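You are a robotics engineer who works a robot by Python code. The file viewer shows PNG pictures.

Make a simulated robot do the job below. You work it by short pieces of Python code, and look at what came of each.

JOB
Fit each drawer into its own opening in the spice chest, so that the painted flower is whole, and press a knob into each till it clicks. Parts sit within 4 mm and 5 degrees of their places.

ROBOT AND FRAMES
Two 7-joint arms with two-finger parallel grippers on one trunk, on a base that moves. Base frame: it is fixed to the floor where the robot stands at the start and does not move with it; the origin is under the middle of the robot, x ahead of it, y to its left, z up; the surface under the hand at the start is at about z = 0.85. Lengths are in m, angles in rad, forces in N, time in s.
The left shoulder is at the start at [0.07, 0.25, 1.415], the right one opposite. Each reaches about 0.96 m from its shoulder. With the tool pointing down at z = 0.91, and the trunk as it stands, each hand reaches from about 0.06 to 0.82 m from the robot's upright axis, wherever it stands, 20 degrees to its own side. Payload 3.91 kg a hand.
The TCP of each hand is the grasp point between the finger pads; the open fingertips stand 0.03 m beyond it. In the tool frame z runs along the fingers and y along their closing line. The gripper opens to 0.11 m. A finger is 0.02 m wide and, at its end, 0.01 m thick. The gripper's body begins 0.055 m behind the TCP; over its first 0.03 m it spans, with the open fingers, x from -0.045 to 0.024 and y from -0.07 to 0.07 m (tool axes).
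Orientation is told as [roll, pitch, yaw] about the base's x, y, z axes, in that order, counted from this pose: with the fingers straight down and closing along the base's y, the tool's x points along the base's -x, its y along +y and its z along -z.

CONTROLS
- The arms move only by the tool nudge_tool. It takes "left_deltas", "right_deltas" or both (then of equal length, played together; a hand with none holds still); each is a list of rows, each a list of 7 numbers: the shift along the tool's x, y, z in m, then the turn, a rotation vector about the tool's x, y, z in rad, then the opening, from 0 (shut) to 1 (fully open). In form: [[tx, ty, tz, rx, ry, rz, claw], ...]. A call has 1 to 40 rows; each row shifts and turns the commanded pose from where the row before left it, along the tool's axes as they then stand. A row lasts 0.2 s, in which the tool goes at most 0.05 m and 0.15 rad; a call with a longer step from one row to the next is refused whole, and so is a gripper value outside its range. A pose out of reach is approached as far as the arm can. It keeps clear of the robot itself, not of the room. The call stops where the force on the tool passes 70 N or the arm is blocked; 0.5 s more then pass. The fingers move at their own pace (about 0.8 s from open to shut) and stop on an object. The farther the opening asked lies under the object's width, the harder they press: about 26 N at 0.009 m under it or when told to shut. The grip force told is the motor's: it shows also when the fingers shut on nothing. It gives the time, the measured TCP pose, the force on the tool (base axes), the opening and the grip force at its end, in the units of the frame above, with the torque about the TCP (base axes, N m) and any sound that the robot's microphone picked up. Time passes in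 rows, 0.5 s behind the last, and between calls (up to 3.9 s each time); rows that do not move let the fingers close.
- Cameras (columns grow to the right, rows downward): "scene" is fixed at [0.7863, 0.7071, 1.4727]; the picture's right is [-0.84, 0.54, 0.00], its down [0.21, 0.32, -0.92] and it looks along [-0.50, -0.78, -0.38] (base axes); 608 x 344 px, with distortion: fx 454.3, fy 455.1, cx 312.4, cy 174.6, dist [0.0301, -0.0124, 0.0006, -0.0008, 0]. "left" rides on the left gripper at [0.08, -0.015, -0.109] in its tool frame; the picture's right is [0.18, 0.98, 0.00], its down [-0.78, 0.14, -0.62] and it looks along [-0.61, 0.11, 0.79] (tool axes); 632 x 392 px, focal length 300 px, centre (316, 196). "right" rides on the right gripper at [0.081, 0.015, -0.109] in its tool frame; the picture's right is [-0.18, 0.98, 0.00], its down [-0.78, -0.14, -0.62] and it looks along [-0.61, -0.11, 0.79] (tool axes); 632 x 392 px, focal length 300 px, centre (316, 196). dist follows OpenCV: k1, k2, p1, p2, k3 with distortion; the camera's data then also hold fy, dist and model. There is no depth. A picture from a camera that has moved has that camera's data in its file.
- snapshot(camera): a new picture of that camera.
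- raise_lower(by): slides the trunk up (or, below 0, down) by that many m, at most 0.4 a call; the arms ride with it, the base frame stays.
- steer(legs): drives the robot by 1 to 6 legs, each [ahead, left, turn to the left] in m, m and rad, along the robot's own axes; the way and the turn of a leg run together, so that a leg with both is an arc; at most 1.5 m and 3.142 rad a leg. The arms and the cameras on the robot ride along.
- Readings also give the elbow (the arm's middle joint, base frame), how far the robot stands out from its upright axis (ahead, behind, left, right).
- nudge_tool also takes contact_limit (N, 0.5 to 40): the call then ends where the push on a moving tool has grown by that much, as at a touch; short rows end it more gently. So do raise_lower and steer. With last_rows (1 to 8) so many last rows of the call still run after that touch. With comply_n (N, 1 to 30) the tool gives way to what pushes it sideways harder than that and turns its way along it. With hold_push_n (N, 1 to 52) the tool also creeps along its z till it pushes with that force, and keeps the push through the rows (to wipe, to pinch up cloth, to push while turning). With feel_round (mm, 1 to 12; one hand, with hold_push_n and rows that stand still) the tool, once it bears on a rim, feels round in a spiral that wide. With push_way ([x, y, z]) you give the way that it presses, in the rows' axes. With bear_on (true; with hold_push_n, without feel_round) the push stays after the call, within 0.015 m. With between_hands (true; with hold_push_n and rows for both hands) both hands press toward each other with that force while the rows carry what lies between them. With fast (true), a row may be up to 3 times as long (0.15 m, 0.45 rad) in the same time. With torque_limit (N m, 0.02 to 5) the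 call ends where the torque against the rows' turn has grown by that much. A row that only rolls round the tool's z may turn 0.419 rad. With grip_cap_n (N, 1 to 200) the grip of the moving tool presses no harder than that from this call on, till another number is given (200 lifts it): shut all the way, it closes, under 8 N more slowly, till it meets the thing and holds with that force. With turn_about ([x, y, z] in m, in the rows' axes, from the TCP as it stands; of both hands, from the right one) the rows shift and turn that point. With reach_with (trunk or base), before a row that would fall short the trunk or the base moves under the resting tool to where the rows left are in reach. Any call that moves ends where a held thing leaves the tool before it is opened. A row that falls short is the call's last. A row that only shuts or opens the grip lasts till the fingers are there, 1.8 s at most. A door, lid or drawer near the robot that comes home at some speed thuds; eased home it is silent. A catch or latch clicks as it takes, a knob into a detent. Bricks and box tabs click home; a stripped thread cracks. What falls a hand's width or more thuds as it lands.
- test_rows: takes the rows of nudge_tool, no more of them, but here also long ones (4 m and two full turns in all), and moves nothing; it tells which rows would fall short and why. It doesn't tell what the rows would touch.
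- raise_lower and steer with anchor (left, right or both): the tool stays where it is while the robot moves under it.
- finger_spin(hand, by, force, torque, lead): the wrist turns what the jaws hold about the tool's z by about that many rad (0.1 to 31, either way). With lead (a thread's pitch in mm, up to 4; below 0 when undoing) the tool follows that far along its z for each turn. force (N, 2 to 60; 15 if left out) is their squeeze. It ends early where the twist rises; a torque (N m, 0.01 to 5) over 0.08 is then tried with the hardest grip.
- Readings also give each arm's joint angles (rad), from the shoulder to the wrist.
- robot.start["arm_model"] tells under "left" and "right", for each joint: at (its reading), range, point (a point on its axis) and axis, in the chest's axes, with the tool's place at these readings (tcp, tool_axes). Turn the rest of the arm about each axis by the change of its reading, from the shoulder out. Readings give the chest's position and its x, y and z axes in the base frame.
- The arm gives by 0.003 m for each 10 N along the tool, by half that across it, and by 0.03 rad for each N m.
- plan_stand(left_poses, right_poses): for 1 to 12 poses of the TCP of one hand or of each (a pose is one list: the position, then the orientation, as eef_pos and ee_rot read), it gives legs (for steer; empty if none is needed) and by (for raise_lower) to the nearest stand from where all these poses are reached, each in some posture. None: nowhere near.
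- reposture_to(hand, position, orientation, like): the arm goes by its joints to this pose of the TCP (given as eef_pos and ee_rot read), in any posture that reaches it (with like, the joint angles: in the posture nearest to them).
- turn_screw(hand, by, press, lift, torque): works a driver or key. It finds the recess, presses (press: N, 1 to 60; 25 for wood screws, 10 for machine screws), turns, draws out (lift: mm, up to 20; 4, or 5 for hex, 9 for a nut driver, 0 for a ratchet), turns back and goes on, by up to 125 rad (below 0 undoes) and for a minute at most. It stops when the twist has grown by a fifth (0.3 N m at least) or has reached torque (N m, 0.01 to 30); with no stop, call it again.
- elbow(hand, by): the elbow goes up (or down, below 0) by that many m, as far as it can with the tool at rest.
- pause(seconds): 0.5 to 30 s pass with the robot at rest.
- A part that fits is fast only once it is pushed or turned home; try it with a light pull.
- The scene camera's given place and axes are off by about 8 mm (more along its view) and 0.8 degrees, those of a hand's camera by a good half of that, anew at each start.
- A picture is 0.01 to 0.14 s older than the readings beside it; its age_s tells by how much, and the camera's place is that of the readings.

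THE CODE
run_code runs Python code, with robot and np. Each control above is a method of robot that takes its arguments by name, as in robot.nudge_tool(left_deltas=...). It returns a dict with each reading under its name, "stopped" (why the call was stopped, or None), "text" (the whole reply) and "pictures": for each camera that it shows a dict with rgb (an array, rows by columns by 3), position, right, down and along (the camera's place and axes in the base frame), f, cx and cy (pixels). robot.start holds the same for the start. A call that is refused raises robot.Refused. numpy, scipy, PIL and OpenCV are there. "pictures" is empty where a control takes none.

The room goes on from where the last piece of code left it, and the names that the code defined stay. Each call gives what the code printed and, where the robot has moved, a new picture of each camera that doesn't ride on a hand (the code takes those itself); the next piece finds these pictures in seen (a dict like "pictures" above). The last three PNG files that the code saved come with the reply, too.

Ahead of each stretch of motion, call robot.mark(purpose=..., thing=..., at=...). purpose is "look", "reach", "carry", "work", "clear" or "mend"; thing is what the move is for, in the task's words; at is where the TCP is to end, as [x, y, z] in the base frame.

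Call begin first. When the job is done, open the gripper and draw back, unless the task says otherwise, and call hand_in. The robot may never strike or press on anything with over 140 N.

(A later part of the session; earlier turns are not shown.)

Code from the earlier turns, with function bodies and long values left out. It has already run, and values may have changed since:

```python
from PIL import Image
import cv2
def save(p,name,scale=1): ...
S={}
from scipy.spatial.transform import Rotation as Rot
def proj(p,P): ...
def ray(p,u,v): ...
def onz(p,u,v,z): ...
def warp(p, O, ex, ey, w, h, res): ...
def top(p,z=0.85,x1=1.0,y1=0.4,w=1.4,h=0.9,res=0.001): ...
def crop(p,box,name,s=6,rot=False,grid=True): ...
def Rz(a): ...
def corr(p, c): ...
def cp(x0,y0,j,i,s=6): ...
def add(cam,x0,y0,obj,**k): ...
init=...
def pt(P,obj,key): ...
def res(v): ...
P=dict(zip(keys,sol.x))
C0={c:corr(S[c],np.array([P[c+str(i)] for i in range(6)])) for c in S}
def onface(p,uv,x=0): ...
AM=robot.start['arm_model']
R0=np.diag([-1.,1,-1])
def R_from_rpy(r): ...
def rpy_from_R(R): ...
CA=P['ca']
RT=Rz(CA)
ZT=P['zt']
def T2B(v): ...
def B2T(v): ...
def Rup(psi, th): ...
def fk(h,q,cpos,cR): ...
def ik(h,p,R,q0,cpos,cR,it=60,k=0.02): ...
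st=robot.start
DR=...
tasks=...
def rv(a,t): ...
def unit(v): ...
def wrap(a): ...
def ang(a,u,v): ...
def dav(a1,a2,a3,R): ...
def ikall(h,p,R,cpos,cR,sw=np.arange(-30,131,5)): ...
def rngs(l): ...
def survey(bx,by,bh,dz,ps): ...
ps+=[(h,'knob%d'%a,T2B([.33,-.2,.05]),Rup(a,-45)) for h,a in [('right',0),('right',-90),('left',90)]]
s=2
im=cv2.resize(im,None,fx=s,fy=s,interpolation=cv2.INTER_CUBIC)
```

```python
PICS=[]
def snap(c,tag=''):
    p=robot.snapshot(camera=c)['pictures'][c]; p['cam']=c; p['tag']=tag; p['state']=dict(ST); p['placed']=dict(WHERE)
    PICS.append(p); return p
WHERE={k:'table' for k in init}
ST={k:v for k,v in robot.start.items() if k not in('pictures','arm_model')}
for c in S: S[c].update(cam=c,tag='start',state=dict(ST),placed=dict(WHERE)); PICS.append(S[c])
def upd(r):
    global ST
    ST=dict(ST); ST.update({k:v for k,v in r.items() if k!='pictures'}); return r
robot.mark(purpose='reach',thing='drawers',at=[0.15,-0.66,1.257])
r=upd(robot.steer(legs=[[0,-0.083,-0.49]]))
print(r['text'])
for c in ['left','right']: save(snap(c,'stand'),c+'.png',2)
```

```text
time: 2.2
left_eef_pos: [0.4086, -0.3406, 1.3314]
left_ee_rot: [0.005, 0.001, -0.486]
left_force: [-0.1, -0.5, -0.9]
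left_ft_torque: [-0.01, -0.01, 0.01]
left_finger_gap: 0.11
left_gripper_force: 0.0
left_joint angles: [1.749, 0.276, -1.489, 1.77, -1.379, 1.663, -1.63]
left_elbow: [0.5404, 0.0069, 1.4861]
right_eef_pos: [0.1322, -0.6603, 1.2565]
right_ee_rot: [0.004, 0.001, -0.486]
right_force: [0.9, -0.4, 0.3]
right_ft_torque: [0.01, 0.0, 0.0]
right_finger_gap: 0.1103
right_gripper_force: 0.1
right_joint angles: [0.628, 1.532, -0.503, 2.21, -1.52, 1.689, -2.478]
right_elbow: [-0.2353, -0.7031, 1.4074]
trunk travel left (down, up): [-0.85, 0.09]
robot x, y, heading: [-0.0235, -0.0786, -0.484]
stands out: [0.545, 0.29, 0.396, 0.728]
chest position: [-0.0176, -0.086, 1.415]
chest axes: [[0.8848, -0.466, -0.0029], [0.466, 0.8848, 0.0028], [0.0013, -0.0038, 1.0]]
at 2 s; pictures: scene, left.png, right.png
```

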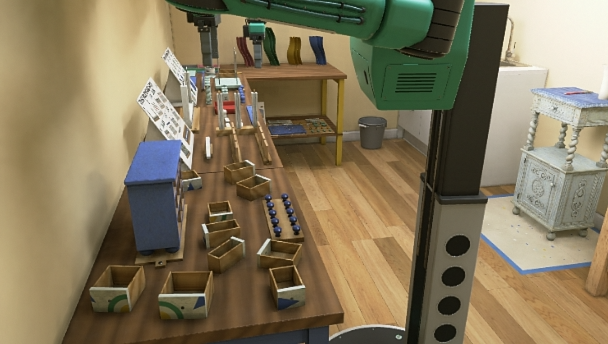

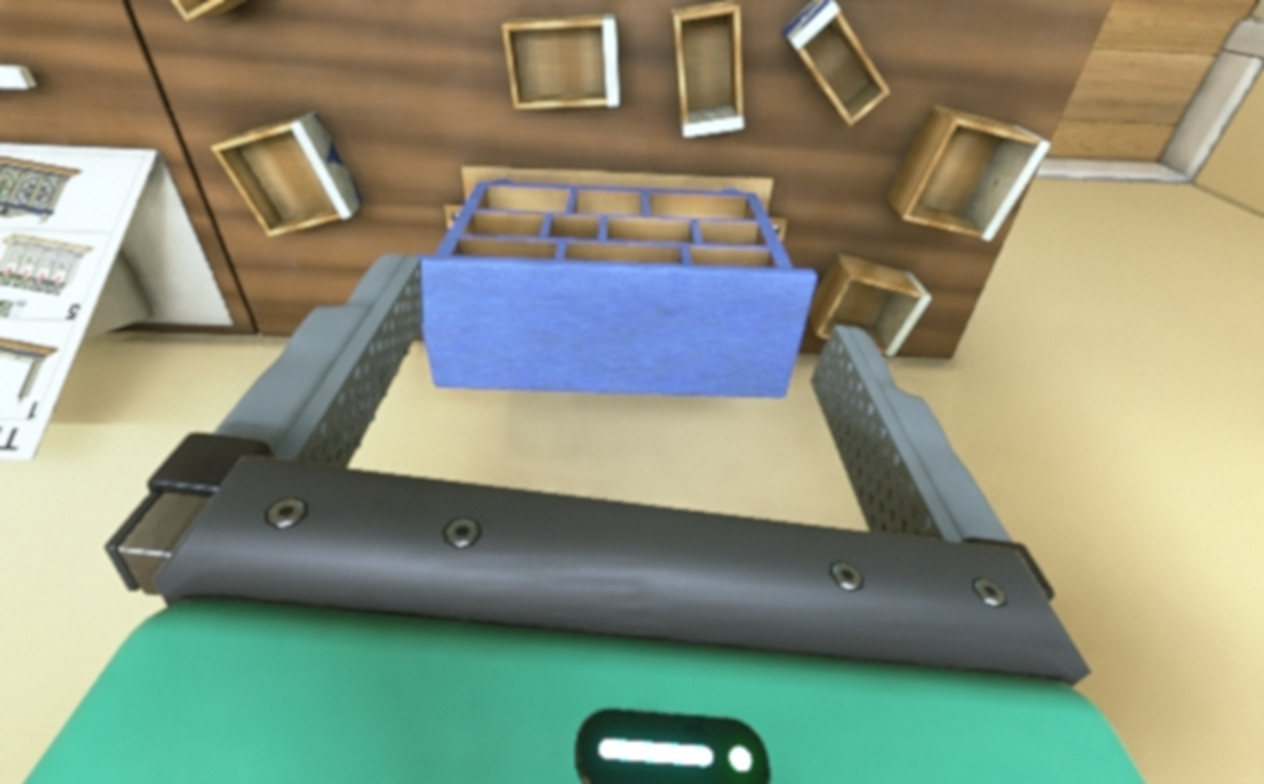

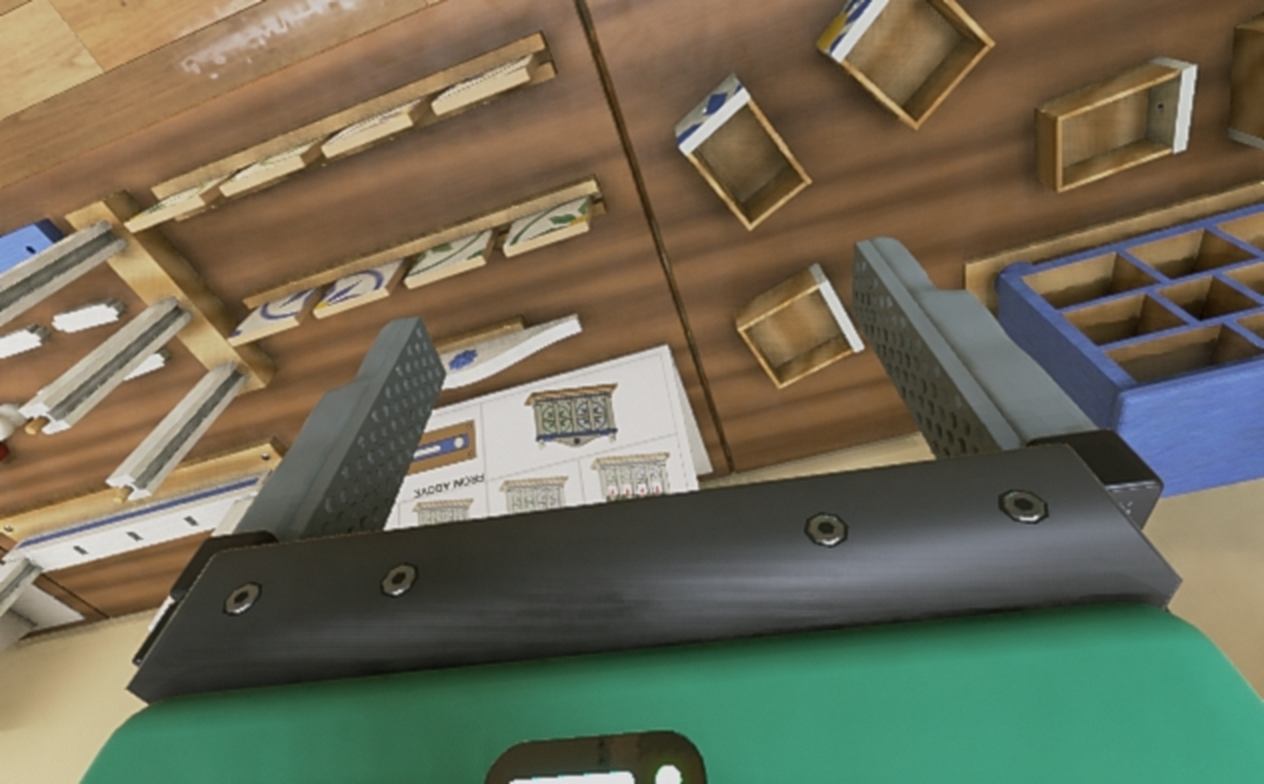

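```python
from scipy.ndimage import map_coordinates, gaussian_filter
import scipy.sparse as sp
Q={};PRI={}
def par(k,v,s):
    Q[k]=float(v); PRI[k]=(float(v),s)
par('zt',0,.01)
for k,v,s in [('X',.6061,.01),('Y',-.1868,.01),('a',0,.03),('W',.2585,.005),('zb',.0271,.005),('H',.2097,.005),('to',.0092,.003),('D',.099,.005),('tw',.278,.005),('tt',.009,.003),('pw',.2976,.005),('pf',.0064,.004),('pt',.006,.003)]: par('c.'+k,v,s)
ROWS=[('B','J','A'),('F','I','E','C'),('G','H','D')]
ROW={k:i for i,r_ in enumerate(ROWS) for k in r_}
for i,(a,b) in enumerate([(.037,.093),(.100,.146),(.1525,.19)]): par('c.z%d0'%i,a,.004); par('c.z%d1'%i,b,.004)
for k,(a,b) in dict(A=(-.119,-.0435),J=(-.0375,.022),B=(.028,.119),C=(-.119,-.0592),E=(-.0533,-.0133),I=(-.008,.0625),F=(.069,.119),D=(-.119,-.043),H=(-.0374,.0501),G=(.0565,.119)).items():
    par('c.%sr'%k,a,.003); par('c.%sl'%k,b,.003)
for k,v,s in [('L',.089,.004),('t',.009,.002),('o',.0012,.002),('e',.003,.002),('s',.0035,.001)]: par('d.'+k,v,s)
for i,v in enumerate([.049,.041,.032]): par('d.h%d'%i,v,.004)
for k,d in DR.items():
    par(k+'.w',d['w'],.004); par(k+'.table.X',d['X'],.02); par(k+'.table.Y',d['Y'],.02); par(k+'.table.a',np.radians(d['psi']),.2)
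for c in S:
    for i in range(6):
        par(c+'.%d'%i,0,(.006 if i<3 else .009)*(1 if c=='scene' else .55)); Q[c+'.%d'%i]=P[c+str(i)]
    par(c+'.f',0,.002); par(c+'.blum',0,.4); par(c+'.bblue',0,.3)
def toolpose(p):
    s=p['state']; h=p['cam']; return np.array(s[h+'_eef_pos']),R_from_rpy(s[h+'_ee_rot'])
def regpic(p):
    if 'id' in p: return
    p['id']=[i for i,x in enumerate(PICS) if x is p][0]
    if p['cam']!='scene':
        for i in range(6): par('p%d.%d'%(p['id'],i),0,.0007 if i<3 else .0025)
    f=p['rgb'].astype(np.float32)
    p['ch']={'lum':gaussian_filter(f.mean(2),.5),'blue':gaussian_filter(200*(f[...,2]-f[...,0])/(f[...,2]+f[...,0]+40),.5)}
def cam(p,q):
    c=np.array([q[p['cam']+'.%d'%i] for i in range(6)])
    if p['cam']!='scene': c=c+[q['p%d.%d'%(p['id'],i)] for i in range(6)]
    k=corr({x:p[x] for x in ('position','right','down','along','f','cx','cy','fy','dist') if x in p},c)
    k['f']=k['f']*(1+q[p['cam']+'.f'])
    if 'fy' in k: k['fy']=k['fy']*(1+q[p['cam']+'.f'])
    k['cx']-=.5; k['cy']-=.5
    return k
def chest_pose(q): return T2B([q['c.X'],q['c.Y'],q['zt']]),RT@Rz(q['c.a'])
def obj_pose(k,where,q):
    if k=='c': return chest_pose(q)
    n=k+'.'+where+'.'
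    if where.startswith('table'): return T2B([q[n+'X'],q[n+'Y'],q['zt']]),RT@Rz(q[n+'a'])
    if where.startswith('in'):
        o,R=chest_pose(q); return o+R@[q[n+'X'],(q['c.%sl'%k]+q['c.%sr'%k])/2+q[n+'Y'],q['c.z%d0'%ROW[k]]+q[n+'Z']],R@Rz(q[n+'a'])
    return T2B([q[n+'X'],q[n+'Y'],q[n+'Z']]),RT@Rz(q[n+'a'])@Rot.from_euler('xy',[q[n+'r'],q[n+'p']]).as_matrix()
def geom(k,q):
    E=[];B=[]
    def e(a,b,ins,t): E.append((a,b,ins,t))
    if k=='c':
        g=lambda n:q['c.'+n]; W=g('W')/2; H=g('H'); tw=g('tw')/2; to=g('to'); D=g('D'); pw=g('pw')/2
        B=[((.0003,-W,g('zb')),(D-.004,W,H-.002)),((-to,-tw,H-g('tt')),(D,tw,H-.0003)),((-g('pf'),-pw,0),(.1,pw,g('pt')))]
        for n in 'ABCDEFGHIJ':
            l,r_=g(n+'l'),g(n+'r'); z0,z1=g('z%d0'%ROW[n]),g('z%d1'%ROW[n])
            e((0,l,z0),(0,l,z1),(0,1,0),'blue'); e((0,r_,z0),(0,r_,z1),(0,-1,0),'blue')
            e((0,l,z0),(0,r_,z0),(0,0,-1),'blue'); e((0,l,z1),(0,r_,z1),(0,0,1),'blue')
        e((0,-.09,g('zb')),(0,.09,g('zb')),(0,0,1),'blue')
        for s in (1,-1): e((0,s*W,g('zb')),(0,s*W,H-.012),(0,-s,0),'blue')
        e((D,-tw,H),(D,tw,H),(-1,0,0),'blue')
        for s in (1,-1): e((-to,s*tw,H),(D,s*tw,H),(0,-s,0),'blue')
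        e((-g('pf'),-pw,g('pt')),(-g('pf'),pw,g('pt')),(1,0,0),'lum')
    else:
        w=q[k+'.w']/2; h=q['d.h%d'%ROW[k]]; L,t,o,ee,s=[q['d.'+n] for n in ('L','t','o','e','s')]; H=h+ee; wo=w+o
        B=[((0,-wo,0),(t,wo,H)),((t,w-s,0),(L,w,h)),((t,-w,0),(L,-w+s,h)),((L-s,-w,0),(L,w,h))]
        e((0,-wo,H),(0,wo,H),(1,0,0),'lum'); e((t,-wo,H),(t,wo,H),(-1,0,0),'lum')
        e((L,-w,h),(L,w,h),(-1,0,0),'lum'); e((L-s,-w+s,h),(L-s,w-s,h),(1,0,0),'lum')
        for sg in (1,-1):
            e((0,sg*wo,H),(t,sg*wo,H),(0,-sg,0),'lum')
            e((t,sg*w,h),(L,sg*w,h),(0,-sg,0),'lum'); e((t,sg*(w-s),h),(L-s,sg*(w-s),h),(0,sg,0),'lum')
            e((0,sg*wo,0),(0,sg*wo,H),(0,-sg,0),'front')
        e((0,-wo,0),(0,wo,0),(0,0,1),'front')
    return E,B
def hit(C,Pts,o,R,lo,hi,eps=.0006):
    a=(Pts-o)@R; b=(C-o)@R; d=b-a; n=np.linalg.norm(d,axis=1,keepdims=True); d=d/n; d=np.where(np.abs(d)<1e-9,1e-9,d)
    t1=(np.array(lo)-a)/d; t2=(np.array(hi)-a)/d
    tn=np.minimum(t1,t2).max(1); tf=np.maximum(t1,t2).min(1)
    return (tf>np.maximum(tn,0)+eps)&(tn<n[:,0])
def hand_boxes(gap,m=.002):
    g=gap/2; B=[((-.047,-.075,-.2),(.026,.075,-.053))]
    for s in (1,-1):
        for y0,y1,z0,z1 in [(g-m*.5,g+.011+m,-.056,.03+m),(g,g+.02+m,-.056,.005)]:
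            B.append(((-.0105-m,min(s*y0,s*y1),z0),(.0105+m,max(s*y0,s*y1),z1)))
    return B
def samples(p,q,objs=None,step=4):
    K=cam(p,q); occ=[]; G={}
    pl=dict(p['placed']); pl['c']='c'
    for k,wh in pl.items():
        o,R=obj_pose(k,wh,q); E,B=geom(k,q); G[k]=(o,R,E)
        occ+=[(o,R,lo,hi) for lo,hi in B]
    for h in ('left','right'):
        s=p['state']; o,R=np.array(s[h+'_eef_pos']),R_from_rpy(s[h+'_ee_rot'])
        occ+=[(o,R,lo,hi) for lo,hi in hand_boxes(s[h+'_finger_gap'])]
    out={}; Hh,Ww=p['rgb'].shape[:2]
    for k in (objs or pl):
        o,R,E=G[k]; rows=[]
        for ei,(a,b,ins,t) in enumerate(E):
            a,b=o+R@a,o+R@b
            if t=='front' and (K['position']-o)@R[:,0]>-.25*np.linalg.norm(K['position']-o): continue
            uv=proj(K,np.array([a,b]))
            if np.isnan(uv).any(): continue
            ln=np.linalg.norm(uv[1]-uv[0])
            if ln<6 or ln>3000: continue
            n=int(min(14,max(1,(ln-5)//step))); ts=(2.5+(np.arange(n)+.5)/n*(ln-5))/ln
            X=a+ts[:,None]*(b-a); u=proj(K,X); tg=(uv[1]-uv[0])/ln; nr=np.array([-tg[1],tg[0]])
            di=(proj(K,X+R@np.array(ins)*.001)-u)@nr
            for i in range(n): rows.append((ei,ts[i],*X[i],*u[i],*(nr*np.sign(di[i])),abs(di[i]),{'lum':0,'blue':1,'front':2}[t]))
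        if not rows: continue
        A=np.array(rows); ok=(A[:,5]>3)&(A[:,5]<Ww-4)&(A[:,6]>3)&(A[:,6]<Hh-4)&(A[:,9]>.1)
        for o_,R_,lo,hi in occ: ok&=~hit(K['position'],A[:,2:5],o_,R_,lo,hi)
        if ok.sum(): out[k]=A[ok]
    return out
def measure(p,q,rad,objs=None):
    M={}; ds=np.arange(-rad-1,rad+1.01,.25)
    for k,A in samples(p,q,objs).items():
        u=A[:,5:7]; n=A[:,7:9]; tg=np.stack([-n[:,1],n[:,0]],1)
        X=u[:,None,None,:]+ds[None,:,None,None]*n[:,None,None,:]+np.array([-1.5,-.5,.5,1.5])[None,None,:,None]*tg[:,None,None,:]
        pr={c:map_coordinates(p['ch'][c],[X[...,1],X[...,0]],order=1,mode='nearest').mean(2) for c in p['ch']}
        v=np.where(A[:,10:11]==1,pr['blue'],pr['lum']); g=v[:,4:]-v[:,:-4]; d=ds[2:-2]
        g=gaussian_filter(g,(0,1)); keep=[]
        for i in range(len(A)):
            gi=g[i]; pk=[j for j in range(1,len(gi)-1) if gi[j]>=gi[j-1] and gi[j]>gi[j+1] and gi[j]>6]
            if not pk: continue
            j=max(pk,key=lambda j:gi[j]**.5*np.exp(-.5*(d[j]/rad)**2))
            dd=d[j]+.25*.5*(gi[j-1]-gi[j+1])/(gi[j-1]-2*gi[j]+gi[j+1])
            keep.append(np.r_[A[i,:2],u[i]+dd*n[i],n[i],A[i,10],gi[j]])
        if keep: M[k]=np.array(keep)
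    return M
class Tr(dict):
    def __init__(s,q): s.q=q; s.used=set()
    def __getitem__(s,k): s.used.add(k); return s.q[k]
def gres(p,k,M,q,K=None,G=None):
    K=K or cam(p,q)
    if G is None: G=gpts(p,k,M,q)
    b=np.where(M[:,6]==1,q[p['cam']+'.bblue'],np.where(M[:,6]==0,q[p['cam']+'.blum'],0))
    return np.nan_to_num(((proj(K,G)-M[:,2:4])*M[:,4:6]).sum(1)-b)
def gpts(p,k,M,q):
    o,R=obj_pose(k,p['placed'].get(k,'c'),q); E=geom(k,q)[0]
    a=np.array([x[0] for x in E]); b=np.array([x[1] for x in E]); ei=M[:,0].astype(int)
    return (a[ei]+M[:,1:2]*(b[ei]-a[ei]))@R.T+o
EXTRA=[]
def solve(pics,free=None,rads=(3,2,1.5),objs=None,sig=.6,verbose=True,remeasure=None):
    global COV
    for p in pics: regpic(p)
    for rad in rads:
        for p in pics:
            if remeasure is None or any(p is x for x in remeasure) or 'M' not in p: p['M']=measure(p,Q,rad,objs)
        for it in range(2):
            idx={}; blocks=[]; stat={}
            for p in pics:
                tk=Tr(Q); K=cam(p,tk); ck=tk.used|{p['cam']+'.bblue',p['cam']+'.blum'}
                ck=[n for n in ck if free is None or free(n)]; Ks={}
                for n in ck: q=dict(Q); q[n]+=1e-5; Ks[n]=(q,cam(p,q))
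                for k,M in p['M'].items():
                    if objs and k not in objs: continue
                    tg=Tr(Q); G=gpts(p,k,M,tg); r=gres(p,k,M,Q,K,G); cols={}
                    for n in ck: cols[n]=(gres(p,k,M,Ks[n][0],Ks[n][1],G)-r)/1e-5
                    for n in tg.used:
                        if free is None or free(n):
                            q=dict(Q); q[n]+=1e-5; cols[n]=(gres(p,k,M,q,K)-r)/1e-5
                    w=np.minimum(1,M[:,7]/15)*np.where(M[:,6]==2,.6,1)/sig/np.sqrt(1+(r/(.3*rad))**2)*(.6 if p['cam']=='scene' else 1)
                    if cols: blocks.append((list(cols),np.array(list(cols.values())).T*w[:,None],r*w))
                    stat.setdefault(p['id'],[]).extend(r)
            for f in EXTRA:
                t=Tr(Q); r=np.atleast_1d(f(t)); cols={}
                for n in t.used:
                    if free is None or free(n): q=dict(Q); q[n]+=1e-5; cols[n]=(np.atleast_1d(f(q))-r)/1e-5
                if cols: blocks.append((list(cols),np.array(list(cols.values())).T,r))
            names=sorted({n for b in blocks for n in b[0]}); idx={n:i for i,n in enumerate(names)}
            H=np.diag([1/PRI[n][1]**2 for n in names]); g=np.array([(Q[n]-PRI[n][0])/PRI[n][1]**2 for n in names])
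            for ns,J,r in blocks:
                ii=[idx[n] for n in ns]; H[np.ix_(ii,ii)]+=J.T@J; g[ii]+=J.T@r
            Hi=np.linalg.inv(H); dx=-Hi@g
            for n,d in zip(names,dx): Q[n]+=d
    COV=dict(zip(names,np.sqrt(np.diag(Hi))))
    if verbose: print({i:(len(r),round(float(np.median(np.abs(r))*1.48),2)) for i,r in stat.items()})
def overlay(p,name,box=None,s=3):
    regpic(p); Hh,Ww=p['rgb'].shape[:2]; x0,y0,x1,y1=box or (0,0,Ww,Hh)
    im=cv2.resize(p['rgb'].astype(np.uint8)[y0:y1,x0:x1],None,fx=s,fy=s,interpolation=cv2.INTER_CUBIC)
    for k,A in samples(p,Q).items():
        for a in A:
            u=(a[5:7]-[x0,y0]+.5)*s-.5; t=np.array([-a[8],a[7]])*s*.8
            cv2.line(im,tuple(np.round((u-t)*16).astype(int)),tuple(np.round((u+t)*16).astype(int)),(255,0,0),1,cv2.LINE_AA,4)
    Image.fromarray(im).save(name)
def show(pre,sc=1000): print({k:'%.1f±%.1f'%(v*sc,COV.get(k,0)*sc) for k,v in Q.items() if k.startswith(pre)})
import time; t0=time.time()
solve(PICS,rads=(3,3,2,1.5)); print(time.time()-t0)
show(('zt','c.','d.','left','right','scene')); show(tuple(k+'.' for k in init))
overlay(PICS[2],'a.png',(100,0,632,240)); overlay(PICS[3],'b.png',(80,0,560,220)); overlay(PICS[4],'c.png',(320,0,632,240),4)
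```

```text
{0: (364, 0.29), 1: (280, 0.17), 2: (638, 0.13), 3: (654, 0.16), 4: (499, 0.14)}
5.359459161758423
{'zt': '-1.6±2.8', 'c.X': '606.3±2.1', 'c.Y': '-187.3±1.9', 'c.a': '-0.6±2.7', 'c.W': '260.0±1.0', 'c.zb': '25.5±1.2', 'c.H': '210.1±1.2', 'c.to': '9.2±3.0', 'c.D': '99.0±0.6', 'c.tw': '279.7±1.0', 'c.tt': '9.0±3.0', 'c.pw': '297.6±5.0', 'c.pf': '6.2±0.5', 'c.pt': '5.7±1.5', 'c.z00': '36.8±1.1', 'c.z01': '92.3±1.0', 'c.z10': '100.3±1.0', 'c.z11': '144.8±1.0', 'c.z20': '152.9±1.0', 'c.z21': '191.2±1.1', 'c.Ar': '-119.9±0.6', 'c.Al': '-43.8±0.5', 'c.Jr': '-38.2±0.5', 'c.Jl': '21.6±0.5', 'c.Br': '27.5±0.6', 'c.Bl': '118.8±0.8', 'c.Cr': '-119.2±0.6', 'c.Cl': '-60.2±0.5', 'c.Er': '-53.5±0.5', 'c.El': '-14.5±0.4', 'c.Ir': '-8.2±0.5', 'c.Il': '61.0±0.5', 'c.Fr': '66.8±0.6', 'c.Fl': '118.7±0.7', 'c.Dr': '-119.3±0.5', 'c.Dl': '-44.4±0.4', 'c.Hr': '-37.9±0.5', 'c.Hl': '49.2±0.5', 'c.Gr': '55.1±0.6', 'c.Gl': '118.5±0.7', 'd.L': '88.5±0.4', 'd.t': '8.5±0.3', 'd.o': '0.4±0.4', 'd.e': '3.4±0.2', 'd.s': '3.1±0.3', 'd.h0': '49.0±1.0', 'd.h1': '40.7±1.0', 'd.h2': '31.1±0.9', 'scene.0': '1.8±3.6', 'scene.1': '1.8±3.2', 'scene.2': '-5.5±4.1', 'scene.3': '-2.6±1.7', 'scene.4': '-2.0±2.9', 'scene.5': '-12.1±2.9', 'scene.f': '-0.6±1.9', 'scene.blum': '343.2±74.7', 'scene.bblue': '170.4±215.1', 'left.0': '-1.5±1.7', 'left.1': '-2.4±2.0', 'left.2': '-4.3±2.1', 'left.3': '4.2±2.2', 'left.4': '1.4±2.4', 'left.5': '-0.4±2.5', 'left.f': '-0.2±1.7', 'left.blum': '562.7±84.6', 'left.bblue': '712.6±100.0', 'right.0': '0.8±1.9', 'right.1': '-0.4±2.0', 'right.2': '2.1±2.2', 'right.3': '4.0±2.2', 'right.4': '-1.0±2.3', 'right.5': '4.4±2.5', 'right.f': '-0.6±1.8', 'right.blum': '292.5±93.9', 'right.bblue': '446.5±121.8'}
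{'A.w': '73.2±0.7', 'A.table.X': '731.1±2.5', 'A.table.Y': '121.1±2.3', 'A.table.a': '-1805.6±8.9', 'B.w': '89.0±0.4', 'B.table.X': '588.4±2.2', 'B.table.Y': '172.2±2.1', 'B.table.a': '-1750.7±4.1', 'C.w': '57.2±1.1', 'C.table.X': '372.5±2.4', 'C.table.Y': '183.7±2.3', 'C.table.a': '-1503.3±26.3', 'D.w': '72.8±1.8', 'D.table.X': '410.1±2.3', 'D.table.Y': '-12.4±2.7', 'D.table.a': '2660.3±38.8', 'E.w': '37.4±0.3', 'E.table.X': '465.0±1.9', 'E.table.Y': '-41.7±1.8', 'E.table.a': '805.3±4.6', 'F.w': '49.3±0.4', 'F.table.X': '549.3±2.0', 'F.table.Y': '-107.5±1.9', 'F.table.a': '3325.7±4.8', 'G.w': '61.2±0.4', 'G.table.X': '502.6±2.0', 'G.table.Y': '-192.4±1.8', 'G.table.a': '-1488.3±4.2', 'H.w': '85.1±0.4', 'H.table.X': '599.6±2.3', 'H.table.Y': '-451.7±2.3', 'H.table.a': '-1286.2±4.1', 'I.w': '67.2±0.4', 'I.table.X': '360.3±1.9', 'I.table.Y': '-414.9±1.9', 'I.table.a': '657.1±6.2', 'J.w': '57.2±0.4', 'J.table.X': '391.8±2.1', 'J.table.Y': '-530.0±2.2', 'J.table.a': '420.0±5.9'}
at 2 s; pictures: a.png, b.png, c.png
```

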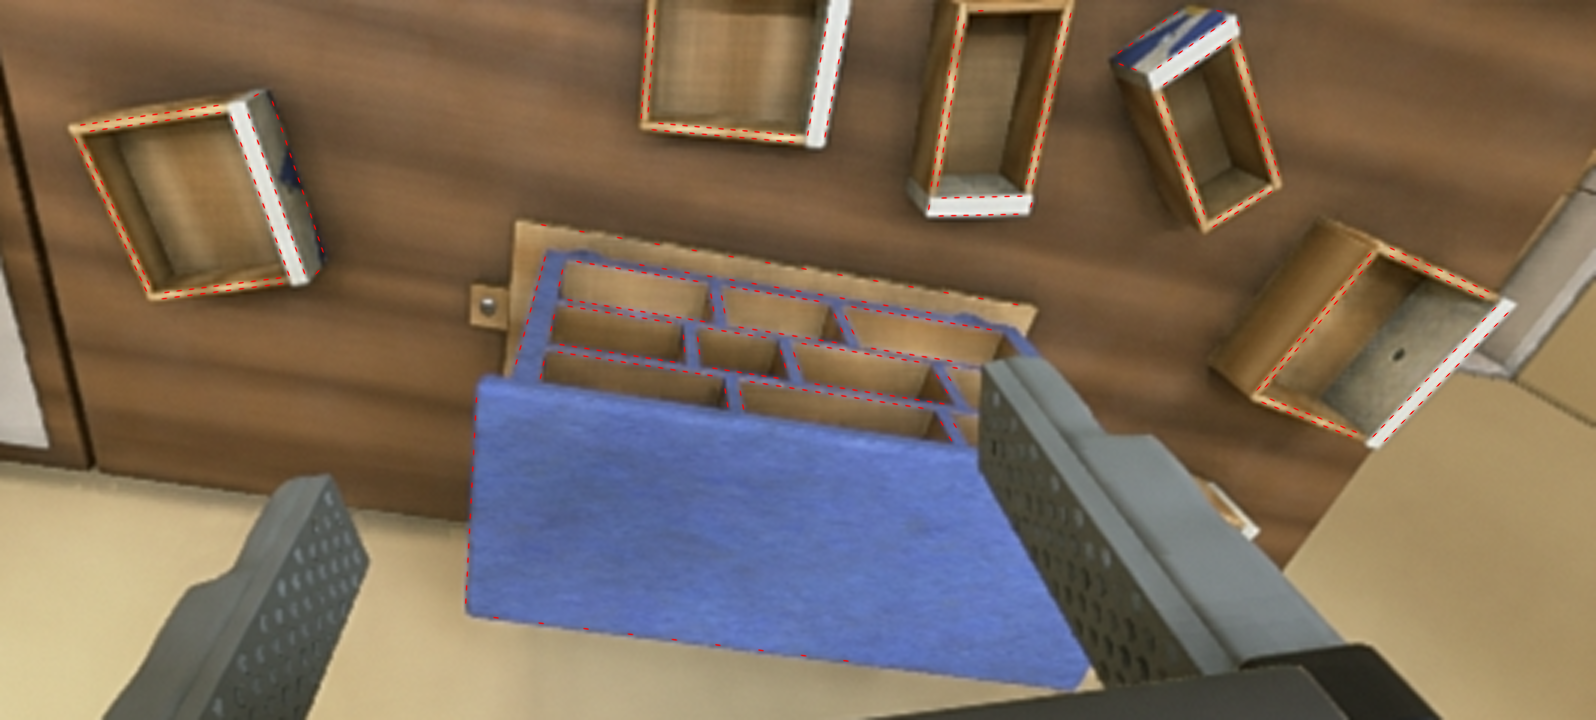

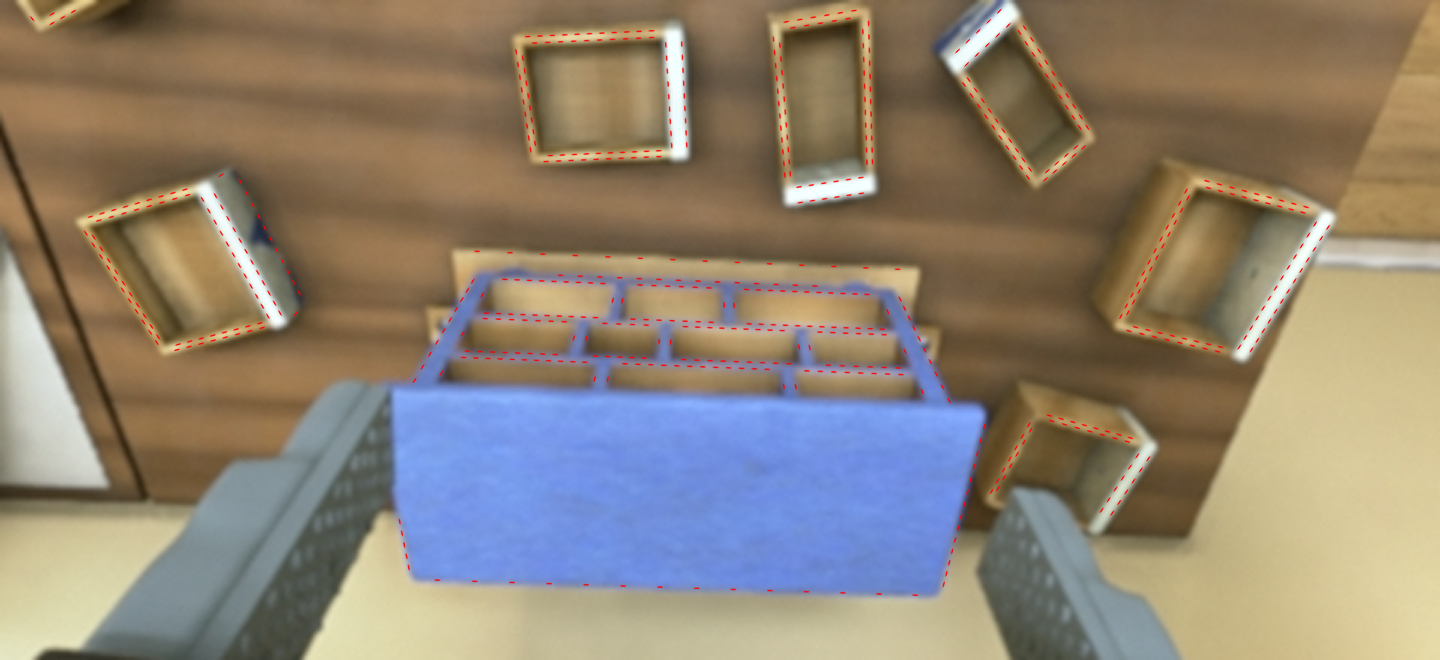

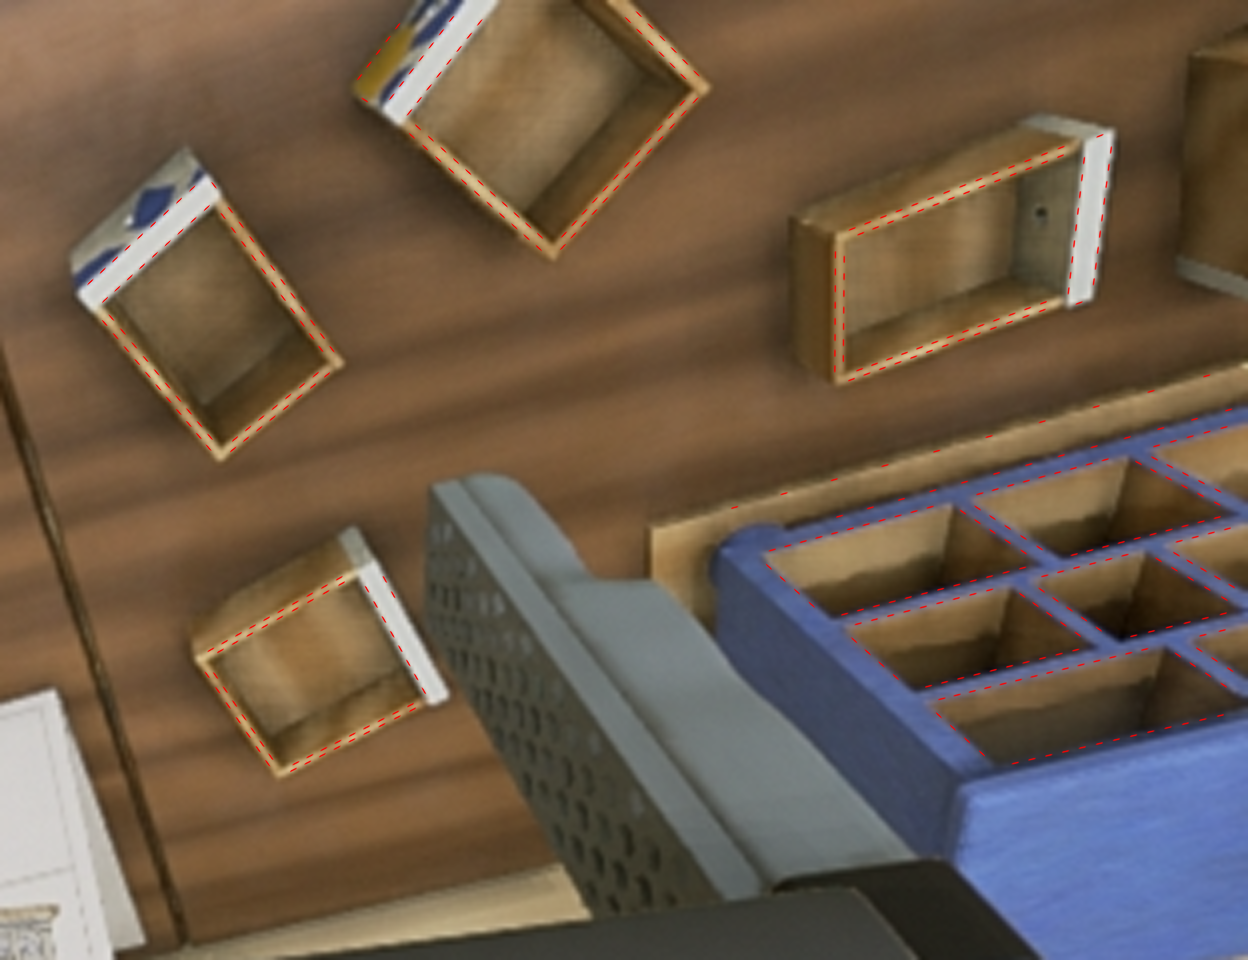

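```python
from scipy.spatial.transform import Slerp
def pose(h): return np.array(ST[h+'_eef_pos']),R_from_rpy(ST[h+'_ee_rot'])
GRIP={'left':1.,'right':1.}
def path(h,wps,start=None,sm=3,vmax=.04,wmax=.135):
    # wps: (pos,R,gap m or None,[speed factor]); returns list of (p,R,claw)
    p,R=start or pose(h); g=GRIP[h]; Ps=[p];Rs=[R];Gs=[g];Ts=[0.]
    for w in wps:
        f=w[3] if len(w)>3 else 1; g=Gs[-1] if w[2] is None else w[2]/.11
        dt=max(np.linalg.norm(w[0]-Ps[-1])/(vmax*f),Rot.from_matrix(Rs[-1].T@w[1]).magnitude()/(wmax*min(1,f*1.5)),abs(g-Gs[-1])/.25,.3)
        Ps.append(np.array(w[0]));Rs.append(w[1]);Gs.append(g);Ts.append(Ts[-1]+dt)
    Ts=np.array(Ts); n=int(np.ceil(Ts[-1]+sm-1e-6)); Ts=Ts*(n-sm)/Ts[-1] if n>sm else Ts
    sl=Slerp(Ts,Rot.from_matrix(Rs)); Ps=np.array(Ps); out=[]
    for i in range(1,n+1):
        t=np.clip(i-np.linspace(0,sm,9),0,Ts[-1])
        out.append((np.array([np.interp(t,Ts,Ps[:,j]).mean() for j in range(3)]),sl(t).mean().as_matrix(),float(np.clip(np.interp(t,Ts,Gs).mean(),0,1))))
    return out
def rows(h,pth,start=None):
    p,R=start or pose(h); o=[]
    for p2,R2,g in pth:
        o.append([*(R.T@(p2-p)),*Rot.from_matrix(R.T@R2).as_rotvec(),g]); p,R=p2,R2
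    return [[float(x) for x in r_] for r_ in o]
def test(h,pth): return robot.test_rows(**{h+'_deltas':rows(h,pth)})['text']
def tpose(h):
    p,R=pose(h); z=RT.T@R[:,2]; y=RT.T@R[:,1]
    return B2T(p),z,y
def report(h,r,tgt=None):
    p,R=pose(h); s='%s stop=%s T=%s gap=%.4f F=%s q=%s elb=%s'%(h,r['stopped'],B2T(p),ST[h+'_finger_gap'],(RT.T@ST[h+'_force']).round(1),np.round(ST[h+'_joint angles'],2),B2T(ST[h+'_elbow']).round(2))
    if tgt is not None: s+=' err mm=%s deg=%s'%((RT.T@(p-tgt[0])*1000).round(1),np.degrees(RT.T@Rot.from_matrix(R@tgt[1].T).as_rotvec()).round(2))
    print(s)
    ex=[l for l in r['text'].split('\n') if not l.startswith(('left_','right_','trunk','robot x','stands','chest'))]; print('   ',' | '.join(ex))
def run(h,pth,**kw):
    r=upd(robot.nudge_tool(**{h+'_deltas':rows(h,pth)},**kw)); GRIP[h]=pth[-1][2]; report(h,r,pth[-1]); return r
def dpose(k): return obj_pose(k,WHERE[k],Q)
def grasp_pose(k,th,x=-.004,z=.036):
    o,R=dpose(k); psi=np.degrees(Q[k+'.'+WHERE[k]+'.a'])
    return o+R@[x,0,z],Rup(psi,th)
def survey2(ps):
    cR=np.array(ST['chest axes']).T; cpos=np.array(ST['chest position'])
    for h,k,p,R in ps:
        r=[x for x in ikall(h,p,R,cpos,cR) if x[2]>0.08]
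        print(h,k,'j6+',rngs([x[0] for x in r if x[1][5]>0]),'j6-',rngs([x[0] for x in r if x[1][5]<0]))
        for x in r:
            if x[0] in (40,70,100): print('     ',x[0],x[1].round(2),B2T(x[3]).round(2))
gp,gR=grasp_pose('I',50); o,Rd=dpose('I'); hov=gp+Rd@[-.02,0,.055]
p_,R_=pose('right')
pth=path('right',[(hov+[0,0,.05],gR,.095),(hov,gR,None,.6)])
print(len(pth),test('right',pth))
ins=T2B([.606-.1,-.187+.026,.138])
survey2([('right','hov',hov,gR),('right','ins',ins,Rup(0,50))])
pth2=path('right',[(hov,gR,.095),(ins,Rup(0,50),None)])
print(len(pth2),test('right',pth2))
```

```text
24 every row is in reach
right hov j6+ -30..75,85..105 j6- -30..65,75..105
      40 [-0.54  0.77 -0.07  2.07  1.16 -0.62  2.41] [-0.13 -0.6   0.3 ]
      40 [-0.54  0.77 -0.07  2.07 -1.99  0.62 -0.73] [-0.13 -0.6   0.3 ]
      70 [-0.3   1.18 -0.57  2.07 -2.35  0.21 -0.08] [-0.04 -0.7   0.4 ]
      100 [ 1.07  1.29 -2.19  2.07 -1.02 -0.32 -1.14] [ 0.1  -0.73  0.49]
      100 [ 1.07  1.29 -2.19  2.07  2.12  0.32  2.01] [ 0.1  -0.73  0.49]
right ins j6+ 0..40 j6- 10..130
      40 [ 0.11  0.16 -0.82  1.93 -0.38 -1.22 -2.4 ] [ 0.09 -0.4   0.16]
      40 [ 0.11  0.16 -0.82  1.93  2.76  1.22  0.75] [ 0.09 -0.4   0.16]
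      70 [ 0.47  0.38 -1.24  1.93 -0.23 -1.36 -1.95] [ 0.2  -0.49  0.22]
      100 [ 0.92  0.41 -1.74  1.93 -0.03 -1.42 -1.51] [ 0.32 -0.52  0.33]
29 right hand would fall short: row 24, 25, 26, 27, 28, 29 (row 24: the arm would meet the robot's body; short by 0.01 m and 0.017 rad; another posture of the arm reaches the last pose; with reach_with the robot looks for a place from which the rows are in reach)
at 2 s; pictures: scene
```

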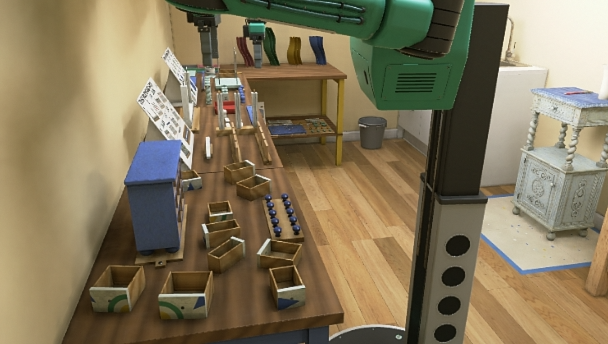

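```python
def chest(): return np.array(ST['chest position']),np.array(ST['chest axes']).T
def jpath(h,q1,n=10):
    q0=np.array(ST[h+'_joint angles'])
    for t in np.linspace(0,1,n+1):
        p,R,pts,_=fk(h,q0+t*(np.array(q1)-q0),*chest())
        print('%.1f'%t,'tcp',B2T(p).round(3),'z',(RT.T@R[:,2]).round(2),'wrist',B2T(pts[5]).round(2),'elbow',B2T(pts[3]).round(2))
hi=hov+Rd@[-.01,0,.07]
for x in ikall('right',hi,gR,*chest(),sw=np.arange(60,125,10)): print(x[0],x[1].round(2),round(x[2],2))
cand=[x for x in ikall('right',hi,gR,*chest(),sw=[95]) if x[1][5]<0][0]
print(cand); jpath('right',cand[1])
```

```text
60 [-0.63  1.1  -0.06  2.23  1.07 -0.44  2.78] 0.22
60 [-0.63  1.1  -0.06  2.23 -2.07  0.44 -0.36] 0.28
70 [-0.58  1.25 -0.2   2.23 -2.24  0.3  -0.12] 0.28
80 [-0.38  1.39 -0.49  2.23  0.48 -0.2  -2.75] 0.25
80 [-0.38  1.39 -0.49  2.23 -2.66  0.2   0.39] 0.2
90 [ 0.61  1.48 -1.56  2.23 -0.32 -0.18 -1.87] 0.28
90 [ 0.61  1.48 -1.56  2.23  2.82  0.18  1.27] 0.04
(95, array([ 1.3041,  1.4522, -2.2906,  2.2338, -0.641 , -0.2219, -1.5157]), np.float64(0.27500264062632773), array([-0.2092, -0.7118,  1.3855]))
0.0 tcp [ 0.345 -0.574  0.402] z [ 0.  0. -1.] wrist [ 0.34 -0.57  0.59] elbow [ 0.02 -0.74  0.55]
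0.1 tcp [ 0.351 -0.534  0.368] z [ 0.01  0.19 -0.98] wrist [ 0.35 -0.57  0.55] elbow [ 0.02 -0.74  0.54]
0.2 tcp [ 0.353 -0.496  0.341] z [ 0.02  0.37 -0.93] wrist [ 0.35 -0.57  0.52] elbow [ 0.02 -0.74  0.54]
0.3 tcp [ 0.355 -0.461  0.32 ] z [ 0.05  0.52 -0.85] wrist [ 0.34 -0.56  0.48] elbow [ 0.03 -0.74  0.54]
0.4 tcp [ 0.356 -0.432  0.302] z [ 0.1   0.64 -0.76] wrist [ 0.34 -0.55  0.45] elbow [ 0.03 -0.74  0.53]
0.5 tcp [ 0.358 -0.411  0.285] z [ 0.17  0.72 -0.67] wrist [ 0.33 -0.55  0.41] elbow [ 0.03 -0.74  0.53]
0.6 tcp [ 0.36  -0.398  0.268] z [ 0.26  0.76 -0.6 ] wrist [ 0.31 -0.54  0.38] elbow [ 0.03 -0.74  0.53]
0.7 tcp [ 0.361 -0.394  0.247] z [ 0.37  0.75 -0.55] wrist [ 0.29 -0.54  0.35] elbow [ 0.04 -0.74  0.53]
0.8 tcp [ 0.359 -0.4    0.221] z [ 0.47  0.69 -0.55] wrist [ 0.27 -0.53  0.33] elbow [ 0.04 -0.74  0.53]
0.9 tcp [ 0.35  -0.414  0.192] z [ 0.55  0.6  -0.58] wrist [ 0.25 -0.53  0.3 ] elbow [ 0.04 -0.74  0.53]
1.0 tcp [ 0.333 -0.436  0.159] z [ 0.61  0.47 -0.64] wrist [ 0.22 -0.52  0.28] elbow [ 0.04 -0.74  0.53]
at 2 s; pictures: none, as the robot has not moved
```

```python
def repo(h,p,R,like):
    r=upd(robot.reposture_to(hand=h,position=[float(x) for x in p],orientation=[float(x) for x in rpy_from_R(R)],like=[float(x) for x in like])); report(h,r,(p,R)); return r
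def mark(purpose,thing,at): robot.mark(purpose=purpose,thing=thing,at=[round(float(x),4) for x in at])
mark('reach','drawer',gp)
r=repo('right',hi,gR,cand[1])
p=snap('right','hiI'); regpic(p); overlay(p,'a.png',s=2)
p=snap('scene'); crop(p,(170,20,420,220),'b.png',5)
```

```text
right stop=None T=[ 0.3334 -0.4354  0.1593] gap=0.1103 F=[-0.2  0.2  0.4] q=[ 1.15  1.47 -2.13  2.24 -0.61 -0.22 -1.57] elb=[ 0.04 -0.74  0.53] err mm=[ 0.   0.2 -0.1] deg=[ 0.14 -0.06  0.08]
    time: 6.3
at 6 s; pictures: scene, a.png, b.png
```

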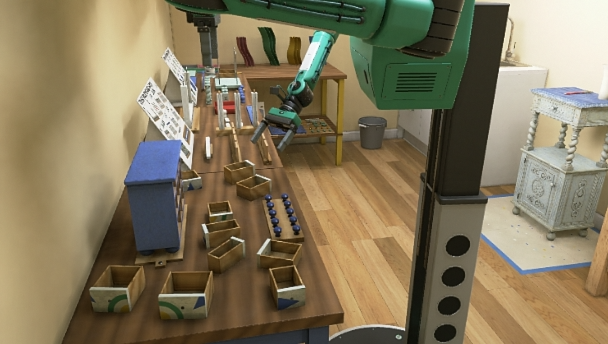

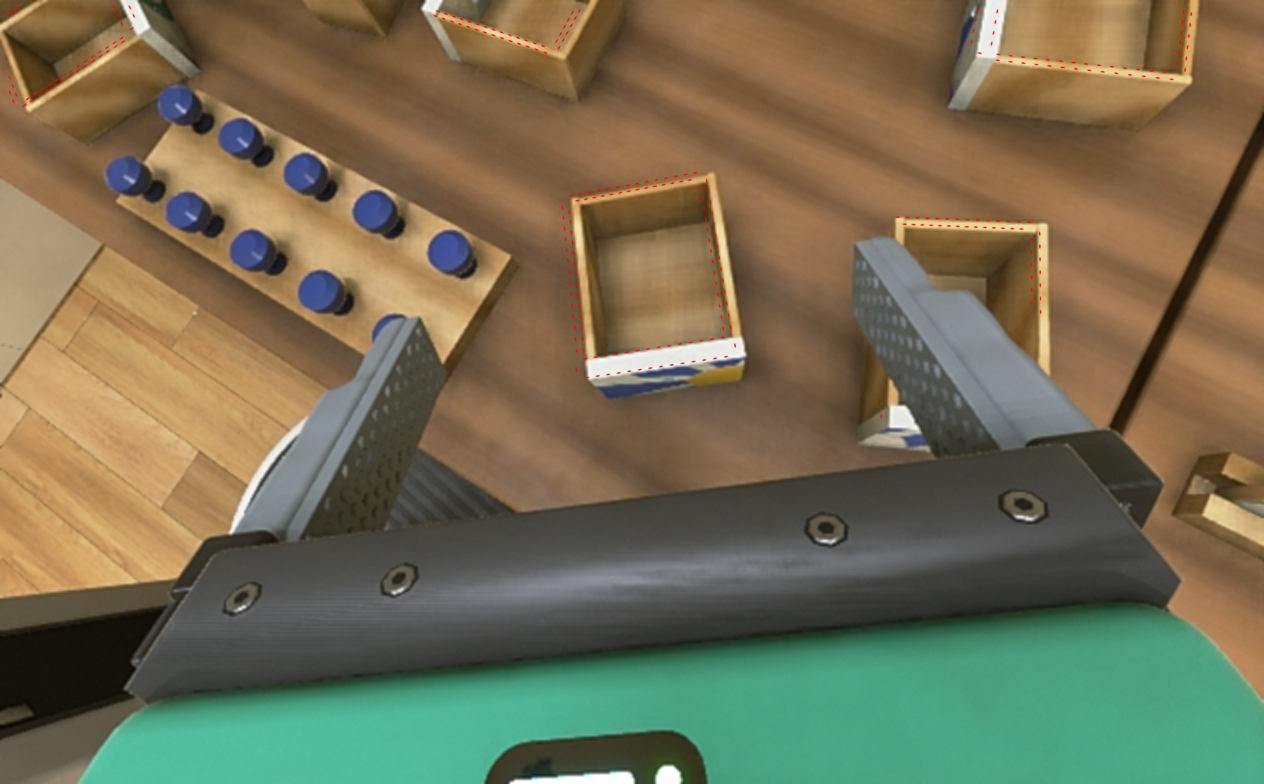

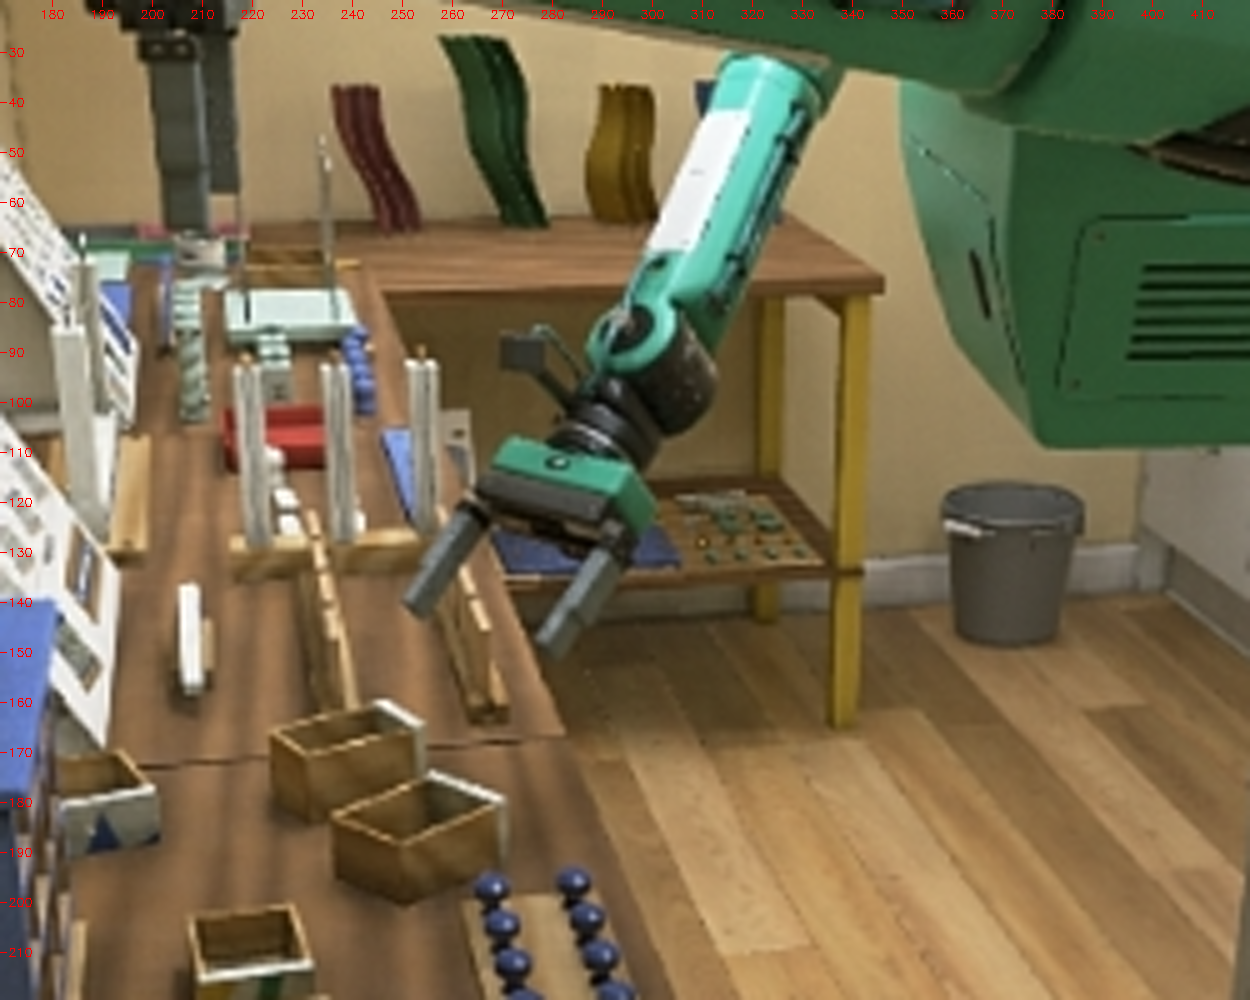

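```python
p=PICS[5]; PICS.pop(6)
solve(PICS,rads=(4,3),objs=list('cIJHGEABF'),remeasure=[p],verbose=False)
# re-seed D from its corners in the new picture
K=cam(p,Q); zt=ZT+Q['zt']
a=B2T(onz(K,*cp(0,0,28,108,2),zt+Q['d.h2'])); b=B2T(onz(K,*cp(0,0,136,36,2),zt+Q['d.h2']+.003)); print(a,b,np.linalg.norm(a-b))
o,Rd=dpose('D'); print([B2T(o+Rd@[x,y,.031]) for x,y in[(Q['d.L'],.0365),(Q['d.L'],-.0365),(0,.0365),(0,-.0365)]])
for x in PICS: x.pop('M',None)
solve(PICS,rads=(4,3,2,1.5))
show(('zt','c.X','c.Y','c.a','c.z','d.','right','p5')); show(tuple(k+'.' for k in 'DIJ'))
overlay(p,'a.png',(0,0,400,220),4)
```

```text
[0.3175 0.0014 0.0265] [ 0.3862 -0.0383  0.0295] 0.0793986276384067
[array([ 0.3143, -0.0035,  0.0267]), array([0.3481, 0.0612, 0.0267]), array([ 0.3932, -0.0447,  0.0267]), array([0.427 , 0.02  , 0.0267])]
{0: (365, 0.33), 1: (279, 0.18), 2: (642, 0.13), 3: (652, 0.17), 4: (490, 0.13), 5: (300, 0.18)}
{'zt': '-4.3±2.3', 'c.X': '608.2±1.2', 'c.Y': '-188.1±1.0', 'c.a': '0.3±2.3', 'c.zb': '25.5±1.1', 'c.z00': '36.8±1.1', 'c.z01': '92.4±1.0', 'c.z10': '100.5±1.0', 'c.z11': '145.1±1.0', 'c.z20': '153.3±1.0', 'c.z21': '191.8±1.1', 'd.L': '89.0±0.3', 'd.t': '8.5±0.2', 'd.o': '0.3±0.2', 'd.e': '3.4±0.2', 'd.s': '3.1±0.2', 'd.h0': '48.6±1.0', 'd.h1': '39.9±1.0', 'd.h2': '31.1±0.9', 'right.0': '-0.9±0.6', 'right.1': '-0.0±0.8', 'right.2': '1.5±2.0', 'right.3': '3.5±1.8', 'right.4': '-1.8±1.6', 'right.5': '4.1±2.2', 'right.f': '0.6±1.7', 'right.blum': '294.2±66.8', 'right.bblue': '442.6±122.2', 'p5.0': '-0.3±0.7', 'p5.1': '0.3±0.7', 'p5.2': '-1.4±0.5', 'p5.3': '0.9±2.1', 'p5.4': '-0.4±1.8', 'p5.5': '0.6±1.6'}
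{'D.w': '73.4±0.6', 'D.table.X': '412.3±1.2', 'D.table.Y': '-9.9±1.4', 'D.table.a': '2663.7±7.8', 'I.w': '67.6±0.3', 'I.table.X': '361.1±1.0', 'I.table.Y': '-416.3±0.6', 'I.table.a': '653.6±3.2', 'J.w': '57.7±0.3', 'J.table.X': '392.8±1.1', 'J.table.Y': '-532.5±0.7', 'J.table.a': '419.2±4.3'}
at 6 s; pictures: a.png
```

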